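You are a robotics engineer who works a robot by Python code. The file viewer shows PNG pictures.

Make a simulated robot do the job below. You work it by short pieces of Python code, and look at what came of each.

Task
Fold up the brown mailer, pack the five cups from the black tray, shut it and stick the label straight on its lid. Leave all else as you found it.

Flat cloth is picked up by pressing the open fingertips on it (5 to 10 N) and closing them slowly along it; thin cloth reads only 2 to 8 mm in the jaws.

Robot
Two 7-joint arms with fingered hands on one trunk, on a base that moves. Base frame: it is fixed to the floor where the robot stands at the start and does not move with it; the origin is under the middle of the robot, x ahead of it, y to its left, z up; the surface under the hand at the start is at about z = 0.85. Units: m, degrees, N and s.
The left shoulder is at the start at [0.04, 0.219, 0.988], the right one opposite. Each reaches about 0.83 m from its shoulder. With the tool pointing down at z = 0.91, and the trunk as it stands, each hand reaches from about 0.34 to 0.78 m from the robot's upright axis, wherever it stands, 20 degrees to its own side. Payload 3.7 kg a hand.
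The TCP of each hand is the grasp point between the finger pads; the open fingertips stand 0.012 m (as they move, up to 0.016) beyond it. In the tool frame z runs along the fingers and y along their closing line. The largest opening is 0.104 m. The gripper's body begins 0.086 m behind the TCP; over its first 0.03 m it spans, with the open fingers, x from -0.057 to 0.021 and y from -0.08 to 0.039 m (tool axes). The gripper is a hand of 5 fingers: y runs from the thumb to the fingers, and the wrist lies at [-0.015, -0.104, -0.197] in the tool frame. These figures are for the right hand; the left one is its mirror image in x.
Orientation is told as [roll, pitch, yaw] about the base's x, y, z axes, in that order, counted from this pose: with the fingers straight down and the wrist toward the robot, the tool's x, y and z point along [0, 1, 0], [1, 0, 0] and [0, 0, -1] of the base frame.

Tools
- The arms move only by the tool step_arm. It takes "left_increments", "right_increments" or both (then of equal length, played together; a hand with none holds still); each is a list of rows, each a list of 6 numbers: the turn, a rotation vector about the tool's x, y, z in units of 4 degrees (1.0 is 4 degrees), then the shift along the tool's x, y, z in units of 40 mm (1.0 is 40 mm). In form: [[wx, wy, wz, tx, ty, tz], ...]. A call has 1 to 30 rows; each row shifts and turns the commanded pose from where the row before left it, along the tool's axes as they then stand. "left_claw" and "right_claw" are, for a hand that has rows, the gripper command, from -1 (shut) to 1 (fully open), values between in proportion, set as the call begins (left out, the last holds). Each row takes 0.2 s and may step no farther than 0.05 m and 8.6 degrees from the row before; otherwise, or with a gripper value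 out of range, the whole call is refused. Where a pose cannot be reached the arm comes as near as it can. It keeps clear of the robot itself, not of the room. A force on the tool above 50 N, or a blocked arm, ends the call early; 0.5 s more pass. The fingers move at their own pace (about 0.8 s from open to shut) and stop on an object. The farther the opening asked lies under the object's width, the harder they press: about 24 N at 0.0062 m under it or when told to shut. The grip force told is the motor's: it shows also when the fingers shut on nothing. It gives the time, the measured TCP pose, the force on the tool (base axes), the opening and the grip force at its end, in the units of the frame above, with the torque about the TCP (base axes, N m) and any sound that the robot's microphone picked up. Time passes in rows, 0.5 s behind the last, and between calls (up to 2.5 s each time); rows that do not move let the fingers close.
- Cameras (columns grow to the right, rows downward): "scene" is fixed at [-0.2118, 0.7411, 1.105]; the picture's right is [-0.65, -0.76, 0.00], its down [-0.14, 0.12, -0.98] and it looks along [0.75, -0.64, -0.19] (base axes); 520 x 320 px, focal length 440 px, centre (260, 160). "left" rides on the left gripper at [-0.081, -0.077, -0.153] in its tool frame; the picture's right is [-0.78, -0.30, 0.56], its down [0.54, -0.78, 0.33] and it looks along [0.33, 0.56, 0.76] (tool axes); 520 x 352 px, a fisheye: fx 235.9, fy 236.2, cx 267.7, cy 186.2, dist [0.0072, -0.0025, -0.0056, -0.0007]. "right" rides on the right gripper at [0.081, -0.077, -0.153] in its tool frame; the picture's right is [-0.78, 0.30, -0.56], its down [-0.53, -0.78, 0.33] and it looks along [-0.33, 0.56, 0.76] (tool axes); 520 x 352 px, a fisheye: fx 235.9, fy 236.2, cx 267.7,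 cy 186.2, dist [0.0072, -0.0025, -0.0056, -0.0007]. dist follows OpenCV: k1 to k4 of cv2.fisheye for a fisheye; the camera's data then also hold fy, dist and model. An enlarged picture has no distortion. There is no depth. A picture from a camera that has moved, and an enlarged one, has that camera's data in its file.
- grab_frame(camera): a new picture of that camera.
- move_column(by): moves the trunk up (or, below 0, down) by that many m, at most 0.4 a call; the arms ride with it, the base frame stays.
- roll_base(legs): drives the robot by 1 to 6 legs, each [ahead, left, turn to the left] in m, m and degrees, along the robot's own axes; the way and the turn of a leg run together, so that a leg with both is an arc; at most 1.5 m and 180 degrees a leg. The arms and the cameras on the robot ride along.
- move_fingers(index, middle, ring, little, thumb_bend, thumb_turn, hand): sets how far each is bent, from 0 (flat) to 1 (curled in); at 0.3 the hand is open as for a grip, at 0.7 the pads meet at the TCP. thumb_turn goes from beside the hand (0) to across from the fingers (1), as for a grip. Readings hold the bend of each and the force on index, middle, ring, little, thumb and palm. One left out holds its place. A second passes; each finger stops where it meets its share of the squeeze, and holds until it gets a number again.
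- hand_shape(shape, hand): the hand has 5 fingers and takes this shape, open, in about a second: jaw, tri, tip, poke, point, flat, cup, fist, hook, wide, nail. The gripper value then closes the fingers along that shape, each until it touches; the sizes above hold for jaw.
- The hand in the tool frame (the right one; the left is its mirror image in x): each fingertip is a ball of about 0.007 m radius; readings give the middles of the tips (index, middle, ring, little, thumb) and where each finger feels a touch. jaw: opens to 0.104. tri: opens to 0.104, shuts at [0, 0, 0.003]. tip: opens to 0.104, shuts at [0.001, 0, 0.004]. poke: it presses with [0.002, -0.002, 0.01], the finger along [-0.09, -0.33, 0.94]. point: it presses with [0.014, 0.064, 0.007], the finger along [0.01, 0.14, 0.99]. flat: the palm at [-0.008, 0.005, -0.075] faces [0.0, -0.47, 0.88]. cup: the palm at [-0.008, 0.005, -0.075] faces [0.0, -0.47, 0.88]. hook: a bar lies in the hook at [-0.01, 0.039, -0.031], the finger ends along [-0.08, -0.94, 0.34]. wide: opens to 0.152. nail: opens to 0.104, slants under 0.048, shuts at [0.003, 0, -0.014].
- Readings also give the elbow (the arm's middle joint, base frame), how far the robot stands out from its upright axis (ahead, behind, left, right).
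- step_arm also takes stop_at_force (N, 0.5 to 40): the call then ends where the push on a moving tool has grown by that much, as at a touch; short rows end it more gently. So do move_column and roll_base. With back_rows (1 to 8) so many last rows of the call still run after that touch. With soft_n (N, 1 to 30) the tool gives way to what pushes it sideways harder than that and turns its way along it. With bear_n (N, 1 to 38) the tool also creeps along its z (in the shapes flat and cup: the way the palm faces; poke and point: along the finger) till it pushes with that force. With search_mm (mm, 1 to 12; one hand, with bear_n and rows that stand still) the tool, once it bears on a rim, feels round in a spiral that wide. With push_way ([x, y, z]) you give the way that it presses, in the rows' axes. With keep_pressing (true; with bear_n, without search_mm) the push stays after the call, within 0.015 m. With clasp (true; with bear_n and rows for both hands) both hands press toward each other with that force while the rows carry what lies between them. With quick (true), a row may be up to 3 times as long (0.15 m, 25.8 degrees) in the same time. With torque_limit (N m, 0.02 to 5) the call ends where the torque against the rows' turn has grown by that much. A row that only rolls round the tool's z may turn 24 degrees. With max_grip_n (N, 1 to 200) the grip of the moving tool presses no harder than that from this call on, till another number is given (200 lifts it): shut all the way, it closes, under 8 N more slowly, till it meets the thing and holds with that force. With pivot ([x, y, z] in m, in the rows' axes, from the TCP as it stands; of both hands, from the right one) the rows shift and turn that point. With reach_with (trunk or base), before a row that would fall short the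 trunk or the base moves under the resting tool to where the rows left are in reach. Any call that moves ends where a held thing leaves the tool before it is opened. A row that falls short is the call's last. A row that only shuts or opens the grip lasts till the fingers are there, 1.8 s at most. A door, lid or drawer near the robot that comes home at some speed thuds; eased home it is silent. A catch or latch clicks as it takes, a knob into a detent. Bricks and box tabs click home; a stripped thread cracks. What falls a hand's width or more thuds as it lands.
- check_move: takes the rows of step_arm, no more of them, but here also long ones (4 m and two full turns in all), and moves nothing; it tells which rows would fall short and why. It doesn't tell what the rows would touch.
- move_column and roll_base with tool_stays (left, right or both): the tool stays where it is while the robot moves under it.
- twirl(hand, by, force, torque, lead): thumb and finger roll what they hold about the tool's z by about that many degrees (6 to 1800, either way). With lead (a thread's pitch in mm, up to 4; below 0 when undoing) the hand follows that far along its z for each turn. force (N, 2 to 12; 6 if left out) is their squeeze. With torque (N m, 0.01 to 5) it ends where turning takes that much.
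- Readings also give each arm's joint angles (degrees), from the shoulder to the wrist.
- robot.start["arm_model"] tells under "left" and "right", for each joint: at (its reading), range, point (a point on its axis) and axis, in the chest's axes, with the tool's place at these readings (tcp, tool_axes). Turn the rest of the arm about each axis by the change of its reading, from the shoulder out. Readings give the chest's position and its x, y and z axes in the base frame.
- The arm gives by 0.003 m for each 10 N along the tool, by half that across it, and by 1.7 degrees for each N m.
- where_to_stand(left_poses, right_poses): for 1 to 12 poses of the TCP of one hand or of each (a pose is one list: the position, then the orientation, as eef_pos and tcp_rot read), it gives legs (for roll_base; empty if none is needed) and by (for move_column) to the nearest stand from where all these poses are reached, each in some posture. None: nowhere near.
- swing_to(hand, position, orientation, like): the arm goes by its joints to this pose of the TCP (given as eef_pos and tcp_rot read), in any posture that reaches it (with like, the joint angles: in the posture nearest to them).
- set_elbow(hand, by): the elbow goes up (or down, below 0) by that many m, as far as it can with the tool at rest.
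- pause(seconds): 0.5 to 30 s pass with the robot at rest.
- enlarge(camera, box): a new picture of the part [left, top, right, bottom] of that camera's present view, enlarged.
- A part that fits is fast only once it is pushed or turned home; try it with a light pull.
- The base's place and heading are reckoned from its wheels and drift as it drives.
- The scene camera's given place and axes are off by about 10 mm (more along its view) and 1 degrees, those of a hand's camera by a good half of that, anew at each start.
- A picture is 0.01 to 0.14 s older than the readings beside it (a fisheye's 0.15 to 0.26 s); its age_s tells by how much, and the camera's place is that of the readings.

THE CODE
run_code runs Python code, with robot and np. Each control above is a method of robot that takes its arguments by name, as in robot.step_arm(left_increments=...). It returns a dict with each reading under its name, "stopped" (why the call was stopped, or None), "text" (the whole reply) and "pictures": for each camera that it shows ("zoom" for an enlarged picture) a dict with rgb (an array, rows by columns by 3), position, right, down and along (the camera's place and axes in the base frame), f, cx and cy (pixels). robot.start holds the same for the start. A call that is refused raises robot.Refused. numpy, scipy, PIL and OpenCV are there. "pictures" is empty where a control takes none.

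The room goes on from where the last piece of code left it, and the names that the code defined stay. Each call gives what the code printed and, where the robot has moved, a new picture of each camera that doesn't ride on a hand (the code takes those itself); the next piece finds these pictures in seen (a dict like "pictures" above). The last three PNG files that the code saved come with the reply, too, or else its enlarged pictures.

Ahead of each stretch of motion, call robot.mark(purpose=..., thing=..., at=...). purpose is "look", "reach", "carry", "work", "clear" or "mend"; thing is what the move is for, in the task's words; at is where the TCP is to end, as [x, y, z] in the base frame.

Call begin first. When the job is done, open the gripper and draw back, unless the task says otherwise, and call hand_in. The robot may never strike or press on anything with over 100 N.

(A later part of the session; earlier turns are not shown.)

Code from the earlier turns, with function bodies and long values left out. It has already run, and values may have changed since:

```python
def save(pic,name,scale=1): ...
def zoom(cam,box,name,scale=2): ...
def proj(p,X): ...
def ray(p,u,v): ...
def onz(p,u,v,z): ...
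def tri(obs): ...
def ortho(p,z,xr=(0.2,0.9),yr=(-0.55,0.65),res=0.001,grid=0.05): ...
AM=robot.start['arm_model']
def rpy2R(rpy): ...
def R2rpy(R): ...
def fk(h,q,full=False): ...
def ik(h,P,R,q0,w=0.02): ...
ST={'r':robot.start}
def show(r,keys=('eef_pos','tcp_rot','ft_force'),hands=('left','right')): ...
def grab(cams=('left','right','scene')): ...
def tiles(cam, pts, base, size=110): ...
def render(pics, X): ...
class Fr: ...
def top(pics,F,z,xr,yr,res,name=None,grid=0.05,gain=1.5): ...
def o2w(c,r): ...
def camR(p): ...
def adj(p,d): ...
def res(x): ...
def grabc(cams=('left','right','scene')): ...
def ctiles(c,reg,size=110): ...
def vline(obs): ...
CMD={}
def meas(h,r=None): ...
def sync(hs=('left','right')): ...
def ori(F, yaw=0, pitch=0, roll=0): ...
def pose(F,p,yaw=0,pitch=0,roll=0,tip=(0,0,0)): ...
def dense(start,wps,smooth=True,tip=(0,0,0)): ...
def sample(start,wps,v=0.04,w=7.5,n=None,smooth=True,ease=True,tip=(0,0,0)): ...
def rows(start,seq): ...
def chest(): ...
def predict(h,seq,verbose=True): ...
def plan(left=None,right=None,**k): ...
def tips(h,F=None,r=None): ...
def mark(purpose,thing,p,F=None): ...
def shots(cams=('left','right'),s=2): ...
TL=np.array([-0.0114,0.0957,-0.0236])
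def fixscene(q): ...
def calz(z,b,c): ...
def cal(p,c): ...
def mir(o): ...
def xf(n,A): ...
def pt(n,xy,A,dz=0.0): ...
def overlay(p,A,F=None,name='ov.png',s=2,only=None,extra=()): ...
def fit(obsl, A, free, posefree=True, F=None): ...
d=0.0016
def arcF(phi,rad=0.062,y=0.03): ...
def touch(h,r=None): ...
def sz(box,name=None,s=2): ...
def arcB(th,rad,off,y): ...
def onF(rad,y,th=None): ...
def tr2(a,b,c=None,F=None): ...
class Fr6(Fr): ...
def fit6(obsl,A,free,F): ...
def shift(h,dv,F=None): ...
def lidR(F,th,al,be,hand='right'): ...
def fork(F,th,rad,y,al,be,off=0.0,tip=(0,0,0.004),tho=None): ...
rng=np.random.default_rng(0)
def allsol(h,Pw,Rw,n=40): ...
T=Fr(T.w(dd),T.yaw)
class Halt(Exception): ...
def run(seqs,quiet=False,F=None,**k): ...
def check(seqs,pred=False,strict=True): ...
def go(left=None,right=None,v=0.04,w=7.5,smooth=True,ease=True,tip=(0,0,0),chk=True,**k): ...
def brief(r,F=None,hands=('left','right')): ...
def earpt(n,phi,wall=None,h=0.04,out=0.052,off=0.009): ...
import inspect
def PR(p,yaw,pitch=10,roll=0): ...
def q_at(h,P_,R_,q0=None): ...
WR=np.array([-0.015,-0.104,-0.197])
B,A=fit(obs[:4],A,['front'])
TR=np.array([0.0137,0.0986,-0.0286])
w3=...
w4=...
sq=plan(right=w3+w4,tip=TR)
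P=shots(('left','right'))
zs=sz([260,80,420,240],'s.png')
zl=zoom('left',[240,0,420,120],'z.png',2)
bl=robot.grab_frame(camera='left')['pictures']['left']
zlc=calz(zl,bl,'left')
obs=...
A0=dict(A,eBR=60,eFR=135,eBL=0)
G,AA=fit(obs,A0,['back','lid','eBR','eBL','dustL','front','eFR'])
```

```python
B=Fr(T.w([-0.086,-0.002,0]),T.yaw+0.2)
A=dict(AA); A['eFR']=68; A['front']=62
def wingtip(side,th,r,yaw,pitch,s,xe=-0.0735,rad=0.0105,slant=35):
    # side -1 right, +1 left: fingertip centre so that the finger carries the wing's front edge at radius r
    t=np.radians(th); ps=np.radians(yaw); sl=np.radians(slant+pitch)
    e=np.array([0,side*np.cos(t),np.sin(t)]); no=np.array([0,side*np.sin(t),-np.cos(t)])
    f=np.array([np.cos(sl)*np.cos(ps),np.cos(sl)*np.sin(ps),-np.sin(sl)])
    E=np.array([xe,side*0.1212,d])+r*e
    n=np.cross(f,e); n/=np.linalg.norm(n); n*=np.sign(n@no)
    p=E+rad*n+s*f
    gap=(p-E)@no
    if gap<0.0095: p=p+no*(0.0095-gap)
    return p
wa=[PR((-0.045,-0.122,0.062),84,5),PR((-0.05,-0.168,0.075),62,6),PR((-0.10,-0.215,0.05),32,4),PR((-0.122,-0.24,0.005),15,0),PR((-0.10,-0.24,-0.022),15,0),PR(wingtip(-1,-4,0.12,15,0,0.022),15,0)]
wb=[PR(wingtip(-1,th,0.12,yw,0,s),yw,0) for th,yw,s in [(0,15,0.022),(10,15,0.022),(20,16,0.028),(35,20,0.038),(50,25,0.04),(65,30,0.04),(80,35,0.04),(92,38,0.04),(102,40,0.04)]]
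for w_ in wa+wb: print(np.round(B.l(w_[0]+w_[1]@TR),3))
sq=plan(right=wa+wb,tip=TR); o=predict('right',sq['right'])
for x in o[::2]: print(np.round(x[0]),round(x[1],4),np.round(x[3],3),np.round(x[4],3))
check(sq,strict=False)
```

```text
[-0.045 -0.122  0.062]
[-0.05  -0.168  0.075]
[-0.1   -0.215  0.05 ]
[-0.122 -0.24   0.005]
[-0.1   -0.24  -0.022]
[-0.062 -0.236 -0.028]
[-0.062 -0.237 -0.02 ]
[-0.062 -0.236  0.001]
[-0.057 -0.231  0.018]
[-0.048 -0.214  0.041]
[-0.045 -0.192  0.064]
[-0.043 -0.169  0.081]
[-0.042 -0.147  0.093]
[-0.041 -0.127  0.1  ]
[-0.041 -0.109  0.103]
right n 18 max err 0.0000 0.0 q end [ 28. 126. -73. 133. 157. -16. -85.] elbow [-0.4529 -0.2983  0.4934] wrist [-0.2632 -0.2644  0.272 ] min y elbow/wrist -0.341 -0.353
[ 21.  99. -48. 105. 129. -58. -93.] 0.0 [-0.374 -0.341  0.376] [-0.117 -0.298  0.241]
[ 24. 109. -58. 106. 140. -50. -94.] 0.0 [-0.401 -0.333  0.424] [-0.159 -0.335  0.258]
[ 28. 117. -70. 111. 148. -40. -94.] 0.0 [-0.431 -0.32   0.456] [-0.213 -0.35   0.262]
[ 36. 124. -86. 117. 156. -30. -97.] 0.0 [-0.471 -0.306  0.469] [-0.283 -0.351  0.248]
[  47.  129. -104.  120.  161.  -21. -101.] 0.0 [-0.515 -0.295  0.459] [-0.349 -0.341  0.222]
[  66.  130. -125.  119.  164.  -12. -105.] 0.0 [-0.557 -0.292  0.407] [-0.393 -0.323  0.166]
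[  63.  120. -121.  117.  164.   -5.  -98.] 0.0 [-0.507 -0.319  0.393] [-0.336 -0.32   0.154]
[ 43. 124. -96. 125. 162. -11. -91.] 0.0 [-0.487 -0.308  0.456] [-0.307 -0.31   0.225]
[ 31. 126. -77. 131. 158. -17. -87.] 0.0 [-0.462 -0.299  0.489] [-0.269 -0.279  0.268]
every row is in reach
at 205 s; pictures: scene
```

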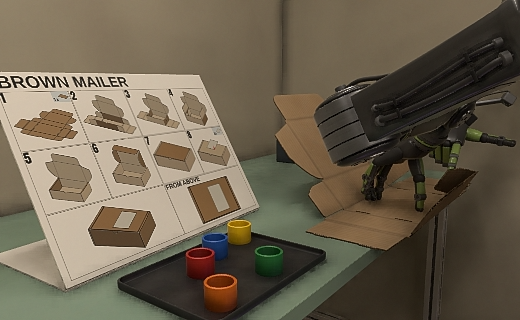

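```python
mark('reach','brown mailer: right side wall',(-0.062,-0.236,-0.028))
r=go(right=wa,tip=TR,v=0.025,F=B)
print(tips('right')[0],touch('right'),r['right_joint angles'])
P=shots()
overlay(P['right'],A,name='right.png'); overlay(P['left'],A,name='left.png')
```

```text
t 208.8 stopped: None
  left tcp [0.0031 0.0295 0.0135] ypr [-15.6  -0.7   0.1] F [ 0.   0.5 13.8] ff [0.1, 7.9, 0.1, 0.0, 6.2, 0.0] open 0.0832 err [ 1.5 -2.3  8.5] elbow [-0.146  0.365  0.194]
  right tcp [-0.1567 -0.2761 -0.0541] ypr [15.   0.1  0.2] F [ 0.2  1.2 -0.1] ff [0.0, 0.1, 0.1, 0.0, 0.0, 0.1] open 0.1518 err [-2.7 -1.6  2.3] elbow [-0.52  -0.313  0.376]
[-0.0667 -0.2397 -0.0293] None [70.8, 121.1, -125.7, 116.4, 137.8, -7.1, -74.1]
at 209 s; pictures: scene, right.png, left.png
```

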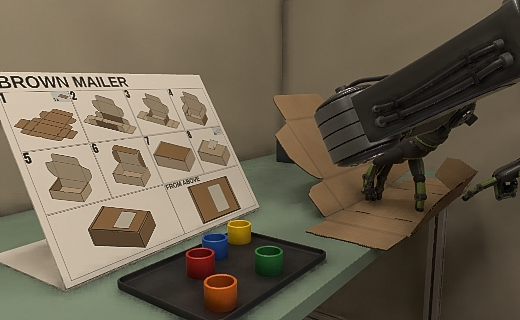

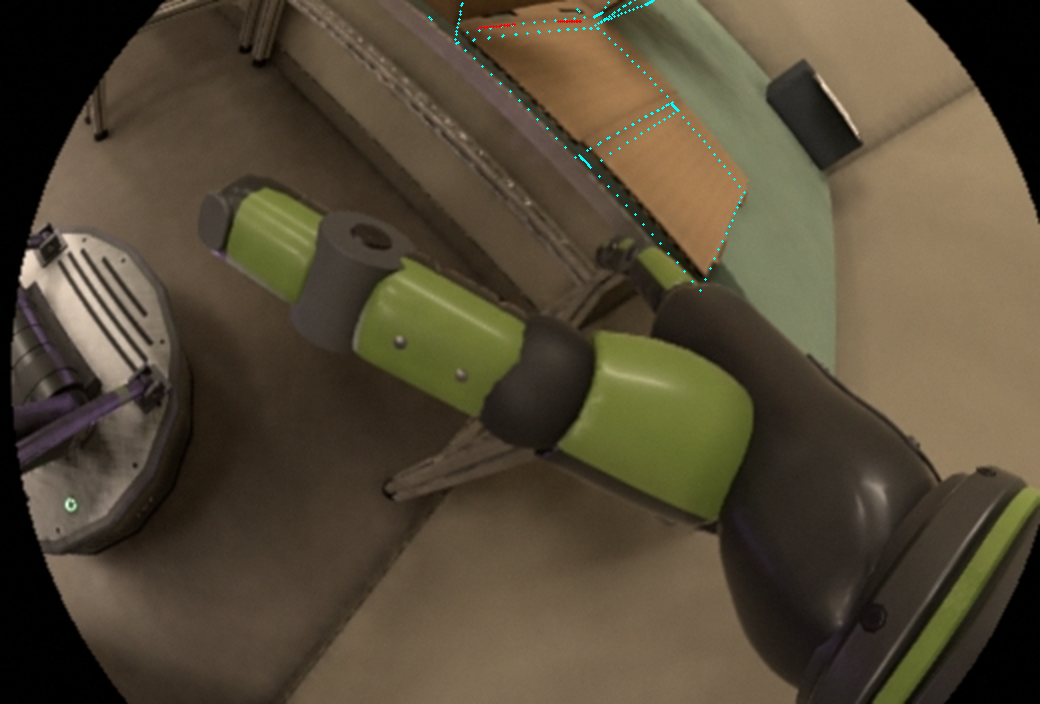

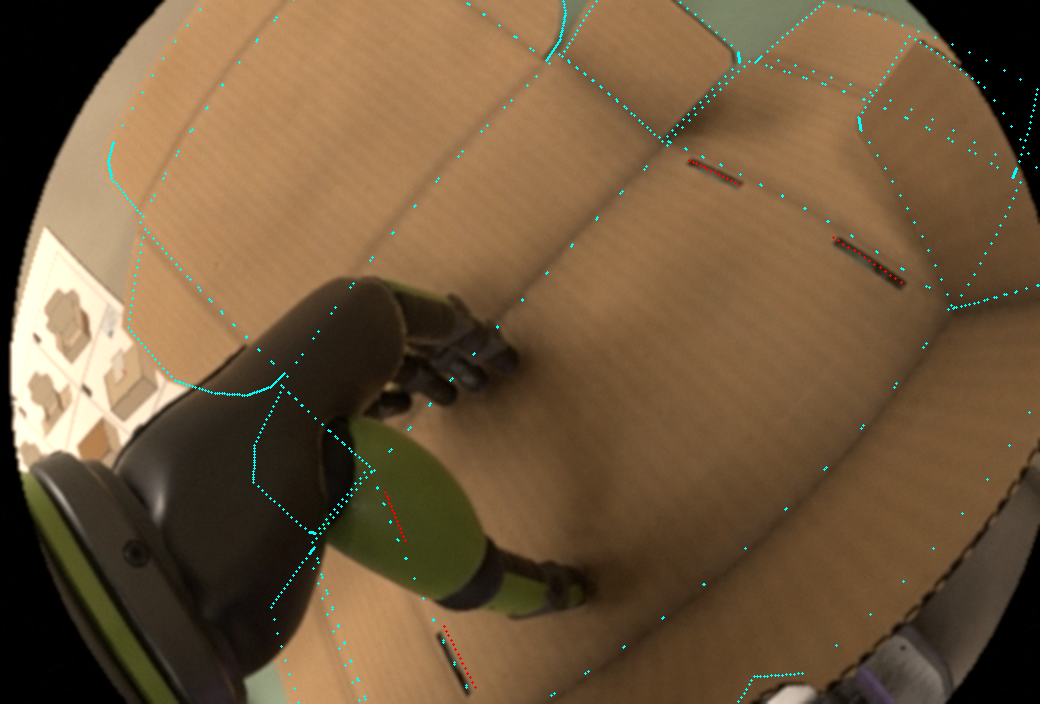

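```python
XE=-0.0675
wb=[PR(wingtip(-1,th,0.12,yw,0,s,xe=XE),yw,0) for th,yw,s in [(-2,15,0.022),(10,15,0.022),(20,16,0.026),(35,20,0.034),(50,25,0.036),(65,30,0.036),(80,35,0.036),(92,38,0.036),(102,40,0.036)]]
mark('work','brown mailer: right side wall',(-0.041,-0.109,0.103))
r=go(right=wb[:5],tip=TR,v=0.012,F=B)
print(tips('right')[0],touch('right'),r['right_joint angles'])
P=shots()
A['outR']=48
overlay(P['right'],A,name='right.png'); overlay(P['left'],A,name='left.png')
```

```text
t 212.0 stopped: None
  left tcp [0.0032 0.0295 0.0136] ypr [-15.5  -0.7   0.1] F [ 0.   1.1 13.7] ff [0.0, 7.9, 0.0, 0.0, 6.6, 0.0] open 0.0833 err [ 1.6 -2.3  8.6] elbow [-0.143  0.363  0.193]
  right tcp [-0.1287 -0.2487  0.0401] ypr [24.8  0.1 -0.2] F [-0.5 -1.   0. ] ff [0.8, 0.0, 0.0, 0.1, 0.0, 0.1] open 0.1572 err [-2.9 -0.8  2.5] elbow [-0.509 -0.299  0.445]
[-0.0397 -0.2006  0.0709] [[-0.0696, -0.2044, 0.1024], None, None, None, None] [50.5, 126.4, -96.5, 126.1, 137.2, -16.0, -67.1]
at 212 s; pictures: scene, right.png, left.png
```

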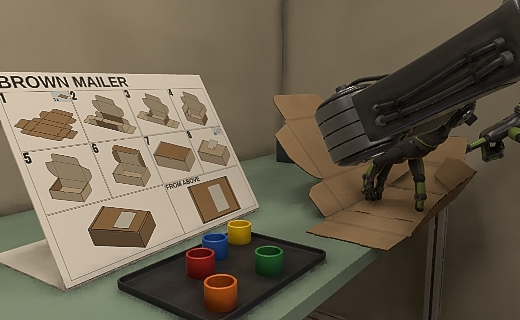

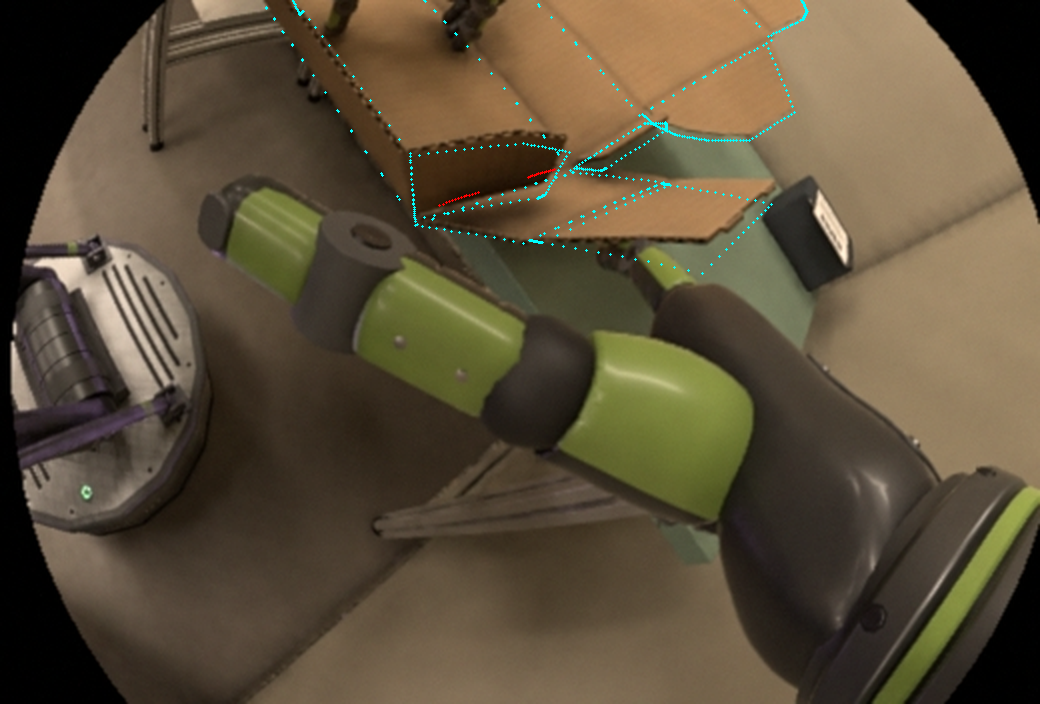

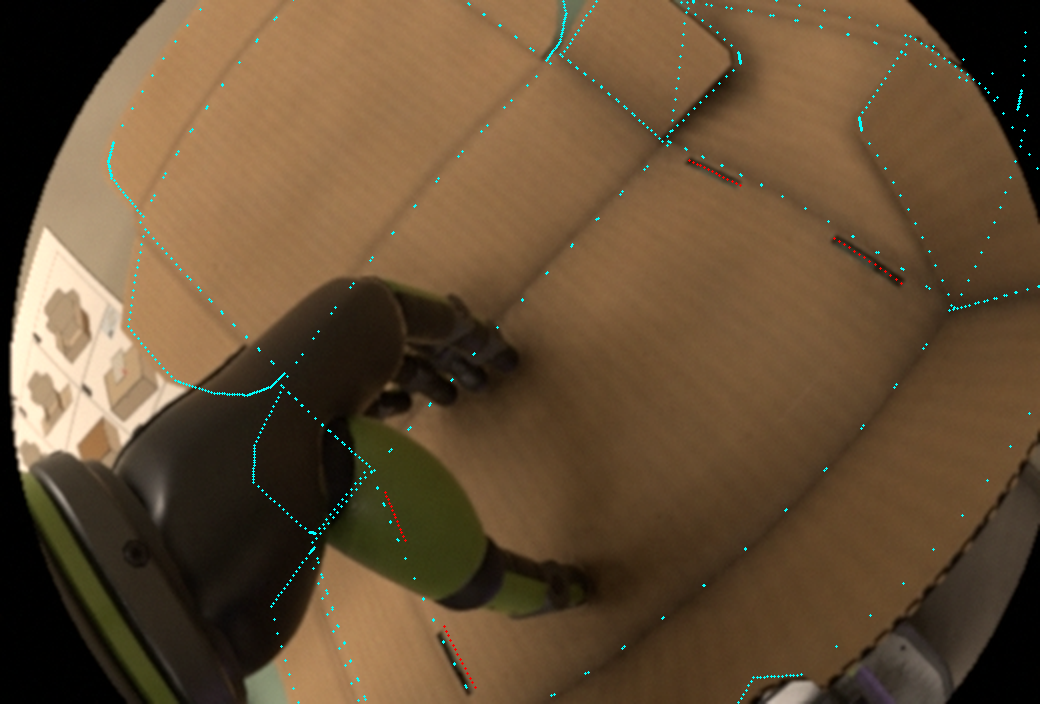

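```python
wb=[PR(wingtip(-1,th,0.12,yw,0,s,xe=XE),yw,0) for th,yw,s in [(65,32,0.038),(80,42,0.042),(92,52,0.048),(103,60,0.055)]]
for w_ in wb: print(np.round(B.l(w_[0]+w_[1]@TR),3))
r=go(right=wb,tip=TR,v=0.012,F=B)
print(tips('right')[0],touch('right'),r['right_joint angles'])
P=shots()
A['outR']=95;A['eFR']=100;A['eBR']=100
overlay(P['right'],A,name='right.png'); overlay(P['left'],A,name='left.png')
zs=sz([300,80,520,240],'s.png')
```

```text
[-0.039 -0.169  0.082]
[-0.036 -0.147  0.091]
[-0.035 -0.127  0.095]
[-0.036 -0.108  0.099]
t 214.1 stopped: None
  left tcp [0.0034 0.0293 0.0135] ypr [-15.5  -0.7   0.1] F [ 1.4  2.1 14. ] ff [0.0, 7.5, 0.0, 0.0, 6.6, 0.0] open 0.0833 err [ 1.8 -2.4  8.5] elbow [-0.143  0.363  0.193]
  right tcp [-0.0733 -0.2026  0.0733] ypr [59.8  0.1  0. ] F [-0.8 -2.8  0. ] ff [2.4, 0.0, 0.1, 0.0, 0.0, 0.0] open 0.1505 err [-0.3 -1.9  2.6] elbow [-0.453 -0.327  0.412]
[-0.038  -0.1134  0.0973] [[-0.0377, -0.1041, 0.0965], None, None, None, None] [50.1, 113.8, -77.3, 119.2, 133.2, -43.5, -75.5]
at 214 s; pictures: scene, right.png, left.png, s.png
```

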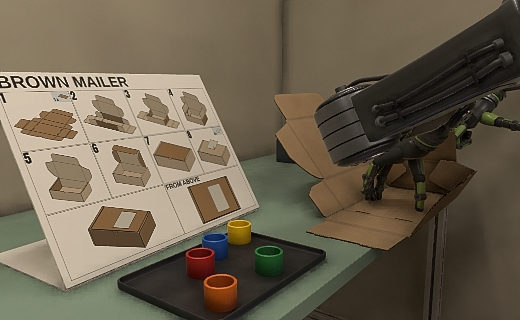

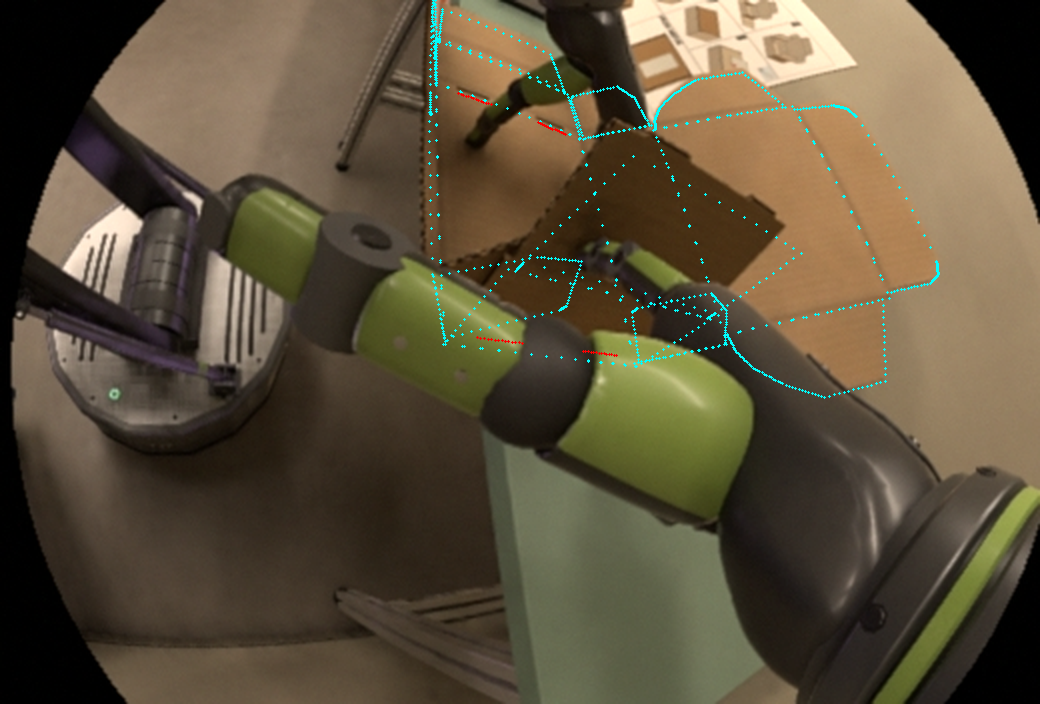

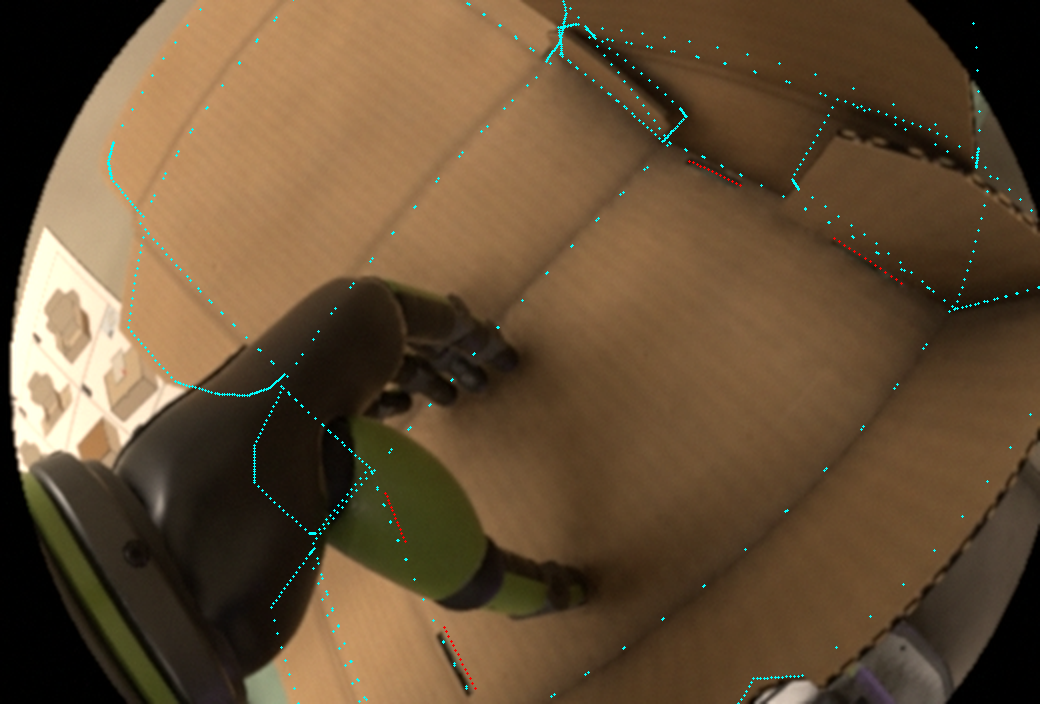

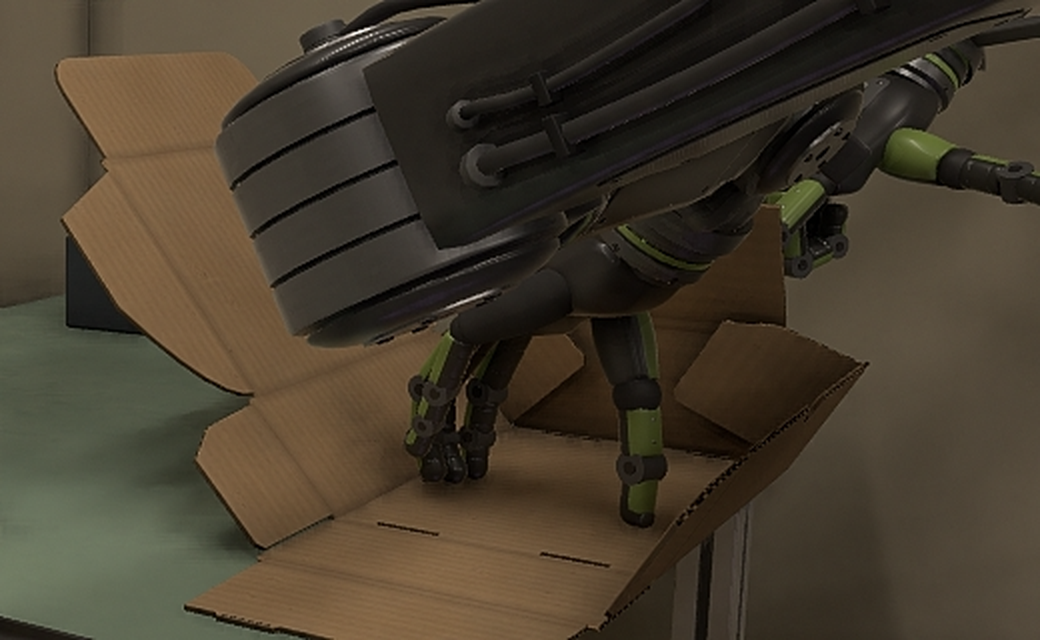

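```python
c,Rc=chest()
r_out=[PR((-0.04,-0.15,0.097),48,0),PR((-0.055,-0.19,0.085),35,0),PR((-0.105,-0.205,0.095),25,3)]
r_in=[pose(B,(-0.135,-0.18,0.135),22,12),pose(B,(-0.08,-0.07,0.125),15,15),pose(B,(-0.076,-0.055,0.09),12,15),pose(B,(-0.076,-0.055,0.036),12,15)]
sq=plan(right=r_out+r_in); o=predict('right',sq['right'])
for x in o[::2]: print(np.round(x[0]),round(x[1],4),np.round(x[3],3),np.round(x[4],3))
l_out=[pose(B,(0.004,0.04,0.04),-15),pose(B,(0.0,0.15,0.08),-30,3),pose(B,(0.04,0.275,0.085),-60,10)]
sq=plan(left=l_out,right=r_out+r_in); check(sq,strict=False)
def PL(p,yaw,pitch=10,roll=0): return pose(B,p,yaw,pitch,roll,tip=TL)
q=np.array(ST['r']['left_joint angles'])
for nm,w_ in [('earB',PL((0.135,0.171,0.03),-70,12)),('earB end',PL((0.075,0.088,0.06),-70,3)),('earF',PL((-0.125,0.171,0.036),-90,11)),('earF end',PL((-0.06,0.085,0.055),-90,3)),('wing',PL((-0.062,0.236,-0.028),-35,-5)),('wing2',PL((-0.062,0.236,-0.028),-20,-5)),('wing50',PL((-0.045,0.19,0.064),-40,-5)),('wing100',PL((-0.036,0.108,0.1),-60,0)),('funnel',pose(B,(0,0.115,0.04),0,3,-40))]:
    q,e,a,el,wr=q_at('left',*w_,q); print(nm,np.round(q),round(e,4),np.round(el,3),np.round(wr,3))
```

```text
right n 15 max err 0.0137 4.3 q end [ 32.  84. -54. 144.  53. -68.  55.] elbow [-0.3383 -0.3374  0.3035] wrist [-0.193  -0.0876  0.2518] min y elbow/wrist -0.343 -0.332
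[ 51. 116. -80. 119. 135. -41. -76.] 0.0 [-0.464 -0.327  0.415] [-0.211 -0.31   0.268]
[ 53. 123. -89. 120. 139. -34. -77.] 0.0 [-0.501 -0.311  0.431] [-0.264 -0.331  0.259]
[ 54. 134. -98. 126. 141. -27. -77.] 0.0 [-0.548 -0.278  0.456] [-0.333 -0.325  0.263]
[ 38. 142. -83. 136. 140. -21. -61.] 0.0 [-0.525 -0.248  0.524] [-0.321 -0.28   0.316]
[ 34. 138. -61. 144. 110. -27. -10.] 0.0008 [-0.496 -0.261  0.527] [-0.267 -0.214  0.35 ]
[ 52. 108. -55. 144.  88. -60.  27.] 0.0115 [-0.431 -0.337  0.396] [-0.206 -0.154  0.349]
[ 41.  86. -47. 144.  71. -75.  50.] 0.0137 [-0.338 -0.338  0.317] [-0.179 -0.092  0.31 ]
[ 32.  84. -54. 144.  53. -68.  55.] 0.0076 [-0.338 -0.337  0.303] [-0.193 -0.088  0.252]
right hand would fall short: row 10, 11, 12, 13 (row 10: joint 4 at its end (1 is at the shoulder); short by 0.039 m and 2.0 degrees; the last pose is in reach with the trunk moved by -0.2 m; with reach_with the robot looks for a place from which the rows are in reach)
earB [ 71.  28. -81.  90.  80. -65. -15.] 0.0 [-0.16   0.561  0.249] [0.018 0.328 0.241]
earB end [ 67.  25. -80. 104.  69. -61.   3.] 0.0 [-0.16   0.547  0.227] [-0.052  0.274  0.244]
earF [ 65.  42. -87. 135.  68. -67.  -2.] 0.0 [-0.213  0.624  0.236] [-0.186  0.332  0.245]
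earF end [ 65.  28. -84. 118.  72. -61.  -7.] 0.0 [-0.172  0.562  0.221] [-0.121  0.274  0.239]
wing [ 14.  54. -75. 141.  -4. -60.  50.] 0.0 [-0.388  0.66   0.145] [-0.31   0.378  0.128]
wing2 [  6.  43. -75. 141. -19. -77.  59.] 0.0 [-0.41   0.615  0.095] [-0.342  0.331  0.128]
wing50 [-11.  -0. -24. 144.  12. -98. -17.] 0.0215 [-0.465  0.4    0.023] [-0.249  0.34   0.213]
wing100 [  10.   -6.  -31.  137.   21. -115.  -17.] 0.0 [-0.348  0.371  0.033] [-0.2    0.292  0.274]
funnel [ -7. -20. -27. 123.   1. -79.  28.] 0.0 [-0.437  0.292  0.044] [-0.184  0.251  0.187]
at 214 s; pictures: scene
```

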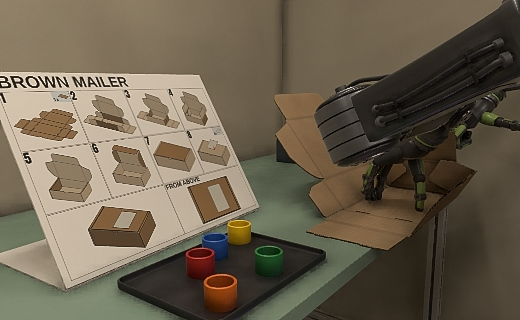

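```python
c0,Rc0=chest()
def wd(h,w_,dy=0,dz=0,dx=0):
    cc=c0+T.R@np.array([dx,dy,dz]); sh=cc+Rc0@np.array(AM[h]['point'][1])
    wrp=w_[0]+w_[1]@(WR*np.array([1 if h=='right' else -1,1,1]))
    return np.linalg.norm(wrp-sh)
poses=[('right','over',pose(B,(-0.08,-0.07,0.115),20,15)),('right','hold',pose(B,(-0.076,-0.055,0.03),15,15)),('right','rollend',pose(B,(0,-0.118,0.03),90,0)),('right','rollstart',pose(B,(0,-0.25,0.1),90,0)),
('left','earB',PL((0.135,0.171,0.03),-70,12)),('left','wing',PL((-0.062,0.236,-0.028),-30,-5)),('left','wing50',PL((-0.045,0.19,0.064),-40,-5)),('left','wing100',PL((-0.036,0.108,0.1),-60,0)),('left','funnel',pose(B,(0,0.115,0.04),0,3,-40)),('left','rollend',pose(B,(0,0.118,0.03),-90,0))]
for h,nm,w_ in poses: print(h,nm,[round(wd(h,w_,dy,dz),3) for dy,dz in ((0,0),(0,0.04),(0.06,0.04),(0.1,0),(0.1,0.04),(0.14,0.04))])
c=c0+T.R@np.array([0,0.1,0.035])
def sols(h,w_,n=25):
    out=[]
    for i in range(n):
        q0=np.array([60,30,-60,100,0,-40,0.])+rng.uniform(-1,1,7)*np.array([40,40,50,30,120,50,100])
        q,e,a,el,wr=q_at(h,*w_,q0)
        lo,hi=np.array(AM[h]['range']).T
        if e<0.002 and a<1: out.append((np.min(np.minimum(q-lo,hi-q)),q,el))
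    out.sort(key=lambda s:-s[0]); return out
for h,nm,w_ in poses:
    s=sols(h,w_,12); print(h,nm,len(s),[(round(x[0]),np.round(x[1]).tolist(),np.round(x[2],2).tolist()) for x in s[:1]])
```

```text
right over [np.float64(0.203), np.float64(0.208), np.float64(0.237), np.float64(0.258), np.float64(0.262), np.float64(0.291)]
right hold [np.float64(0.218), np.float64(0.237), np.float64(0.258), np.float64(0.263), np.float64(0.279), np.float64(0.303)]
right rollend [np.float64(0.396), np.float64(0.409), np.float64(0.441), np.float64(0.454), np.float64(0.465), np.float64(0.492)]
right rollstart [np.float64(0.465), np.float64(0.47), np.float64(0.514), np.float64(0.54), np.float64(0.545), np.float64(0.577)]
left earB [np.float64(0.462), np.float64(0.472), np.float64(0.486), np.float64(0.489), np.float64(0.499), np.float64(0.515)]
left wing [np.float64(0.24), np.float64(0.276), np.float64(0.292), np.float64(0.278), np.float64(0.309), np.float64(0.33)]
left wing50 [np.float64(0.2), np.float64(0.226), np.float64(0.25), np.float64(0.251), np.float64(0.272), np.float64(0.298)]
left wing100 [np.float64(0.263), np.float64(0.276), np.float64(0.306), np.float64(0.321), np.float64(0.331), np.float64(0.359)]
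left funnel [np.float64(0.327), np.float64(0.348), np.float64(0.379), np.float64(0.386), np.float64(0.404), np.float64(0.431)]
left rollend [np.float64(0.417), np.float64(0.429), np.float64(0.459), np.float64(0.471), np.float64(0.482), np.float64(0.507)]
right over 12 [(7, [42.0, 113.0, -64.0, 137.0, -99.0, 43.0, -164.0], [-0.44, -0.23, 0.46])]
right hold 11 [(10, [12.0, 104.0, -53.0, 134.0, 49.0, -35.0, 47.0], [-0.37, -0.24, 0.43])]
right rollend 12 [(47, [38.0, 85.0, -61.0, 89.0, -53.0, 68.0, 81.0], [-0.34, -0.24, 0.34])]
right rollstart 12 [(24, [-42.0, 107.0, 1.0, 62.0, -23.0, 82.0, 53.0], [-0.3, -0.22, 0.43])]
left earB 11 [(35, [70.0, 12.0, -86.0, 79.0, 74.0, -61.0, -8.0], [-0.13, 0.58, 0.27])]
left wing 9 [(16, [-9.0, 22.0, -61.0, 128.0, -18.0, -68.0, 32.0], [-0.47, 0.61, 0.08])]
left wing50 12 [(8, [-2.0, 8.0, -55.0, 136.0, -5.0, -86.0, 11.0], [-0.42, 0.54, 0.06])]
left wing100 12 [(22, [68.0, 12.0, -93.0, 122.0, -140.0, 70.0, -130.0], [-0.14, 0.58, 0.25])]
left funnel 12 [(29, [51.0, 6.0, -91.0, 106.0, 10.0, -65.0, 117.0], [-0.18, 0.54, 0.18])]
left rollend 11 [(22, [66.0, -1.0, -90.0, 84.0, 73.0, -51.0, -11.0], [-0.13, 0.51, 0.25])]
at 214 s; pictures: none, as the robot has not moved
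```

```python
mark('clear','brown mailer',(-0.11,-0.21,0.105))
r_out=[PR((-0.04,-0.15,0.097),48,0),PR((-0.055,-0.19,0.085),35,0)]
go(right=r_out,tip=TR,v=0.02,F=B,quiet=True)
r=go(right=[PR((-0.095,-0.205,0.088),30,3),PR((-0.11,-0.21,0.105),28,6)],left=[pose(B,(0.004,0.04,0.04),-18)],tip={'right':TR},v=0.02,F=B,left_claw=0.75)
mark('reach','brown mailer',(-0.076,-0.055,0.03))
r=robot.move_column(by=0.035); ST['r']=r; sync(); print(r['stopped'])
r=robot.roll_base(legs=[[0.0069,0.0998,0]]); ST['r']=r; sync(); brief(r,B); print(r['robot x, y, heading'] if 'robot x, y, heading' in r else r['text'])
P=shots()
A.update(outR=45,eFR=68,eBR=68,front=58,back=45)
overlay(P['right'],A,name='right.png'); overlay(P['left'],A,name='left.png')
```

```text
t 217.9 stopped: None
  left tcp [0.0035 0.0395 0.0422] ypr [-17.8  -0.1   0.2] F [-0.5 -0.4  0.2] ff [0.0, 0.1, 0.1, 0.0, 0.0, 0.0] open 0.0929 err [-0.5 -0.5  2.2] elbow [-0.136  0.373  0.207]
  right tcp [-0.1945 -0.2706  0.0904] ypr [27.8  5.8  0.1] F [0.1 0.1 0.1] ff [0.1, 0.0, 0.0, 0.0, 0.0, 0.1] open 0.1524 err [-1.7 -1.1  3.5] elbow [-0.556 -0.25   0.49 ]
None
t 220.7 stopped: None
  left tcp [0.0043 0.139  0.0775] ypr [-17.8  -0.1   0.1] F [-0.2 -0.4 -0.7] ff [0.0, 0.0, 0.0, 0.1, 0.0, 0.0] open 0.0929 err [0. 0. 0.] elbow [-0.137  0.471  0.244]
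  right tcp [-0.1945 -0.1717  0.1252] ypr [27.8  5.9  0. ] F [ 0.1  0.5 -1.8] ff [0.1, 0.0, 0.0, 0.1, 0.0, 0.0] open 0.1524 err [0. 0. 0.] elbow [-0.56  -0.155  0.523]
[-0.1446, 0.1476, 15.2]
at 221 s; pictures: scene, right.png, left.png
```

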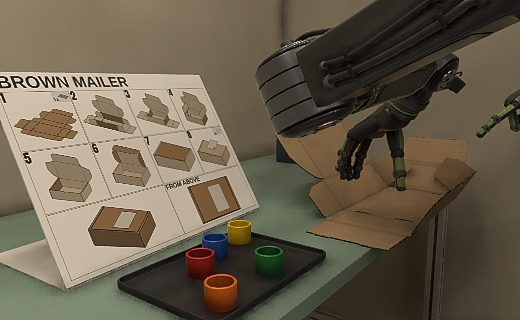

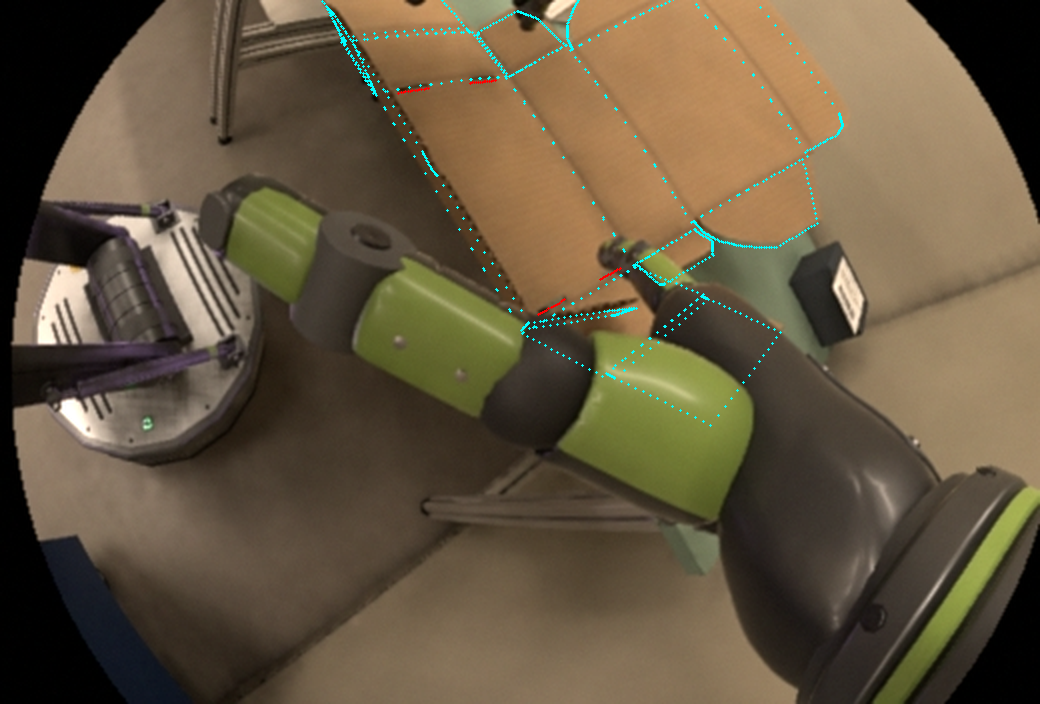

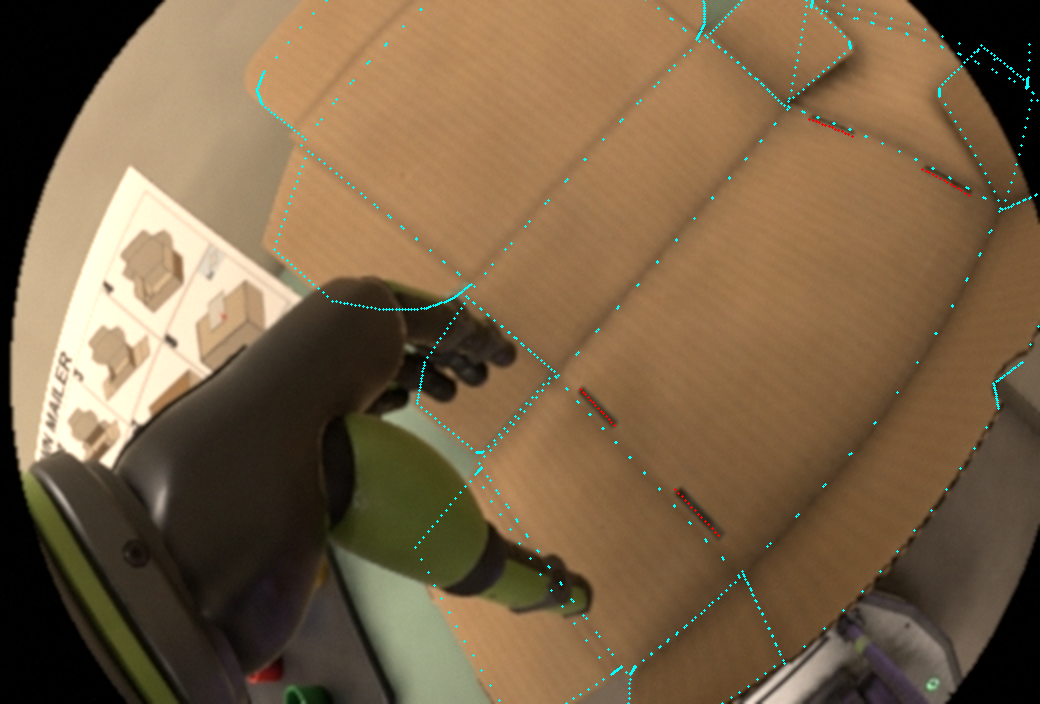

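```python
c,Rc=chest()
TL=TR*np.array([-1,1,1])
print([np.round(earpt('eBL',ph,w,h=0.042),3).tolist() for ph,w in zip([0,20,45,70,90,112,135],[45,55,58,56,52,48,45])])
print([np.round(earpt('eFL',ph,w,h=0.04),3).tolist() for ph,w in zip([0,20,45,70,90,112,135],[58,68,70,68,64,60,57])])
l_in=[pose(B,(0.04,0.22,0.085),-45,8),PL((0.148,0.178,0.075),-68,10)]
r_in=[pose(B,(-0.13,-0.12,0.135),24,12),pose(B,(-0.082,-0.062,0.115),17,15),pose(B,(-0.076,-0.052,0.08),15,15),pose(B,(-0.076,-0.052,0.042),15,15)]
sq=plan(left=l_in,right=r_in,v=0.03); o=predict('right',sq['right']); predict('left',sq['left'])
for x in o[::2]: print(np.round(x[0]),round(x[1],4),np.round(x[3],3),np.round(x[4],3))
check(sq,strict=False)
```

```text
[[0.113, 0.171, 0.025], [0.094, 0.171, 0.042], [0.074, 0.162, 0.054], [0.063, 0.145, 0.062], [0.062, 0.128, 0.067], [0.067, 0.108, 0.068], [0.076, 0.088, 0.062]]
[[-0.106, 0.171, 0.031], [-0.084, 0.171, 0.042], [-0.062, 0.162, 0.05], [-0.05, 0.145, 0.056], [-0.048, 0.128, 0.061], [-0.053, 0.108, 0.062], [-0.063, 0.088, 0.059]]
right n 9 max err 0.0000 0.0 q end [-36. 138. -28. 135. 157.  20. -39.] elbow [-0.2321 -0.1372  0.5466] wrist [-0.206  -0.0817  0.2596] min y elbow/wrist -0.163 -0.215
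left n 9 max err 0.0000 0.0 q end [ 71.  15. -81.  81.  75. -65.  -8.] elbow [-0.1353  0.5922  0.276 ] wrist [0.0234 0.3453 0.2763] min y elbow/wrist 0.489 0.199
[ 44. 139. -88. 129. 141. -28. -70.] 0.0 [-0.539 -0.159  0.536] [-0.331 -0.215  0.338]
[ 21. 137. -68. 135. 141. -15. -53.] 0.0 [-0.453 -0.161  0.581] [-0.272 -0.168  0.349]
[ -3. 141. -47. 138. 149.  -1. -41.] 0.0 [-0.354 -0.137  0.608] [-0.228 -0.117  0.343]
[-25. 142. -33. 138. 157.  13. -37.] 0.0 [-0.265 -0.122  0.587] [-0.206 -0.082  0.303]
[-36. 138. -28. 135. 157.  20. -39.] 0.0 [-0.232 -0.137  0.547] [-0.206 -0.082  0.26 ]
every row is in reach
at 221 s; pictures: scene
```

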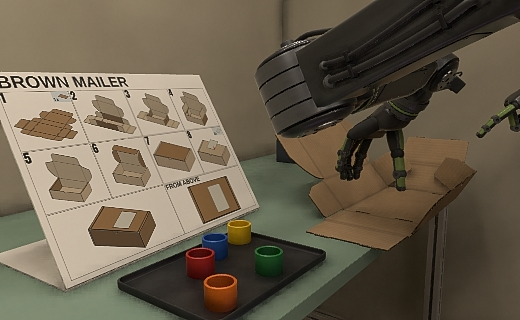

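```python
mark('reach','brown mailer: rear left ear',(0.148,0.178,0.075))
r=robot.move_fingers(hand='left',index=0,middle=1,ring=1,little=1,thumb_bend=0.33,thumb_turn=0); ST['r']=r
r=run(sq,F=B,right_claw=1.0)
print(r['left_bend'],r['right_bend'],r['left_fingertips'][0],r['right_joint angles'])
print(np.round(tips('right'),3))
P=shots()
overlay(P['right'],A,name='right.png'); overlay(P['left'],A,name='left.png')
```

```text
t 224.3 stopped: None
  left tcp [0.1255 0.2765 0.0622] ypr [-67.8  10.    0. ] F [ 1.2  0.3 -0.6] ff [0.1, 0.0, 0.1, 0.1, 0.0, 0.0] open 0.1472 err [ 3.  -1.2 -1.8] elbow [-0.135  0.598  0.279]
  right tcp [-0.0757 -0.0527  0.0431] ypr [14.8 15.  -0.2] F [-0.5 -0.5  0.4] ff [0.0, 0.0, 0.0, 0.0, 0.1, 0.1] open 0.0981 err [ 0.3 -0.7  1.1] elbow [-0.214 -0.117  0.553]
[0.03, 0.98, 0.96, 0.83, 0.32, 0.04] [0.3, 0.3, 0.3, 0.31, 0.34, 0.97] [-0.0118, 0.0919, -0.0193] [-38.6, 142.2, -30.0, 136.3, 147.0, 23.5, -26.1]
[[-0.023 -0.033  0.025]
 [-0.019 -0.049  0.024]
 [-0.013 -0.065  0.028]
 [-0.006 -0.079  0.047]
 [-0.131 -0.067  0.057]]
at 224 s; pictures: scene, right.png, left.png
```

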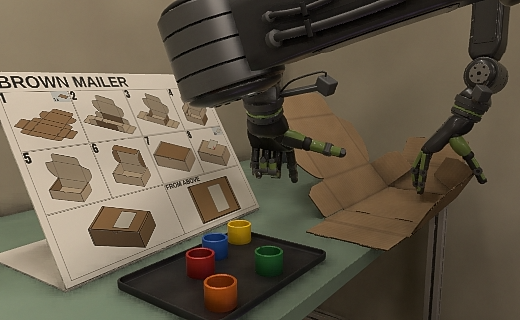

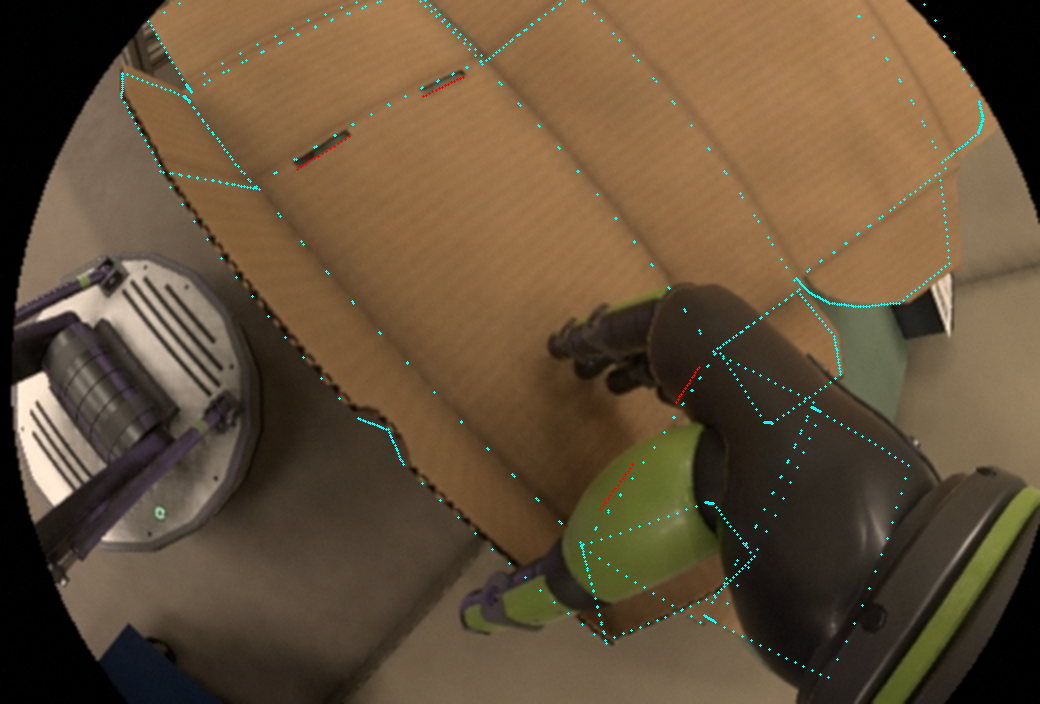

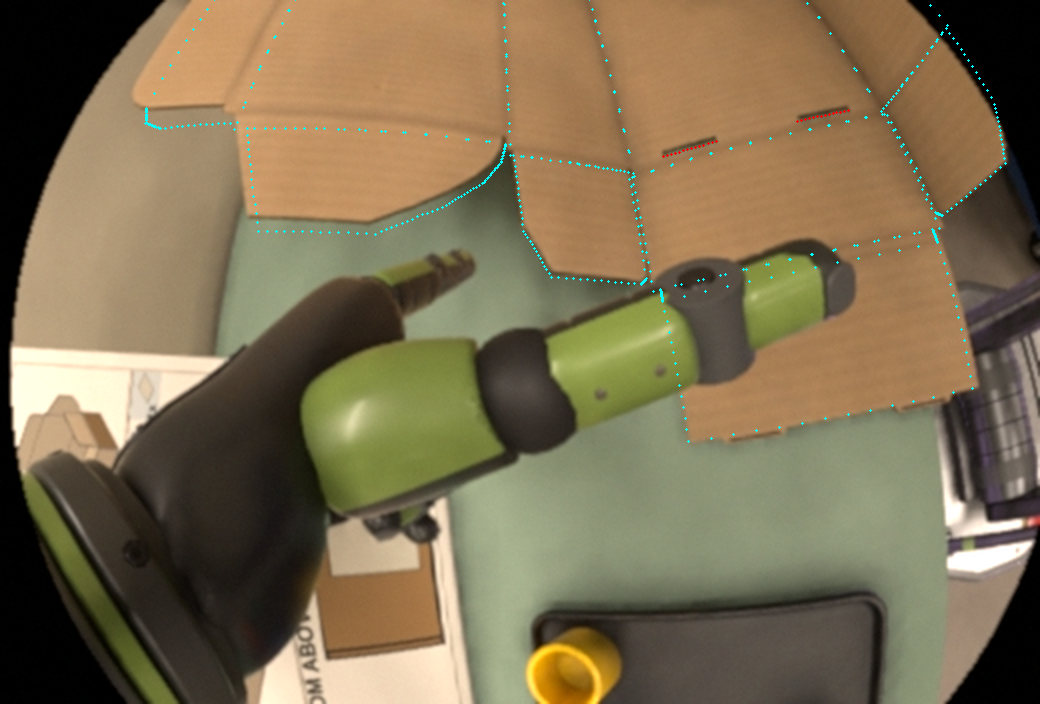

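```python
mark('work','brown mailer',(-0.076,-0.052,0.022))
r=go(right=[pose(B,(-0.076,-0.052,0.022),15,15)],v=0.006,F=B)
print(np.round(tips('right'),3),touch('right'),r['left_fingertips'][0],r['left_bend'])
P=shots()
for uv in [(450,500),(461,600),(472,700)]:
    print(B.l(onz(P['left'],uv[0]/2,uv[1]/2,0.85)) if False else '',end='')
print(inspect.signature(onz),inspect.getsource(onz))
overlay(P['left'],A,name='left.png',extra=[B.l(T.w([0.12,y,0.0])) for y in (0.218,0.26,0.3,0.35)]+[B.l(T.w([0.12+0.57*z,0.218,z])) for z in (0.05,0.1,0.15,0.2)])
```

```text
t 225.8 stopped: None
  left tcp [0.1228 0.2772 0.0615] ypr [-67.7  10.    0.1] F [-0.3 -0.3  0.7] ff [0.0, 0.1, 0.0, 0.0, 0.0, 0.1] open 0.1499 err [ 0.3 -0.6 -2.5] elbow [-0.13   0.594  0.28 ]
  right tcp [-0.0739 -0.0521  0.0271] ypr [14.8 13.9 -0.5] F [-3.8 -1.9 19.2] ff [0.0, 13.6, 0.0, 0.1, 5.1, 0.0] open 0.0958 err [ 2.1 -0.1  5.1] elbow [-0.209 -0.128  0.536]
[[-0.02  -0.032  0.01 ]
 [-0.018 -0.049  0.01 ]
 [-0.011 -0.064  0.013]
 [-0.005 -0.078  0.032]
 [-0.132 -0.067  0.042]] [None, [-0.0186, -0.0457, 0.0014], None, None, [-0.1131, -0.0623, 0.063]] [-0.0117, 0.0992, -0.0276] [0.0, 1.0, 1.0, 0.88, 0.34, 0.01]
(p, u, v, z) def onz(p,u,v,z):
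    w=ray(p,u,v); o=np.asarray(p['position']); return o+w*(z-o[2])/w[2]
at 226 s; pictures: scene, right.png, left.png
```

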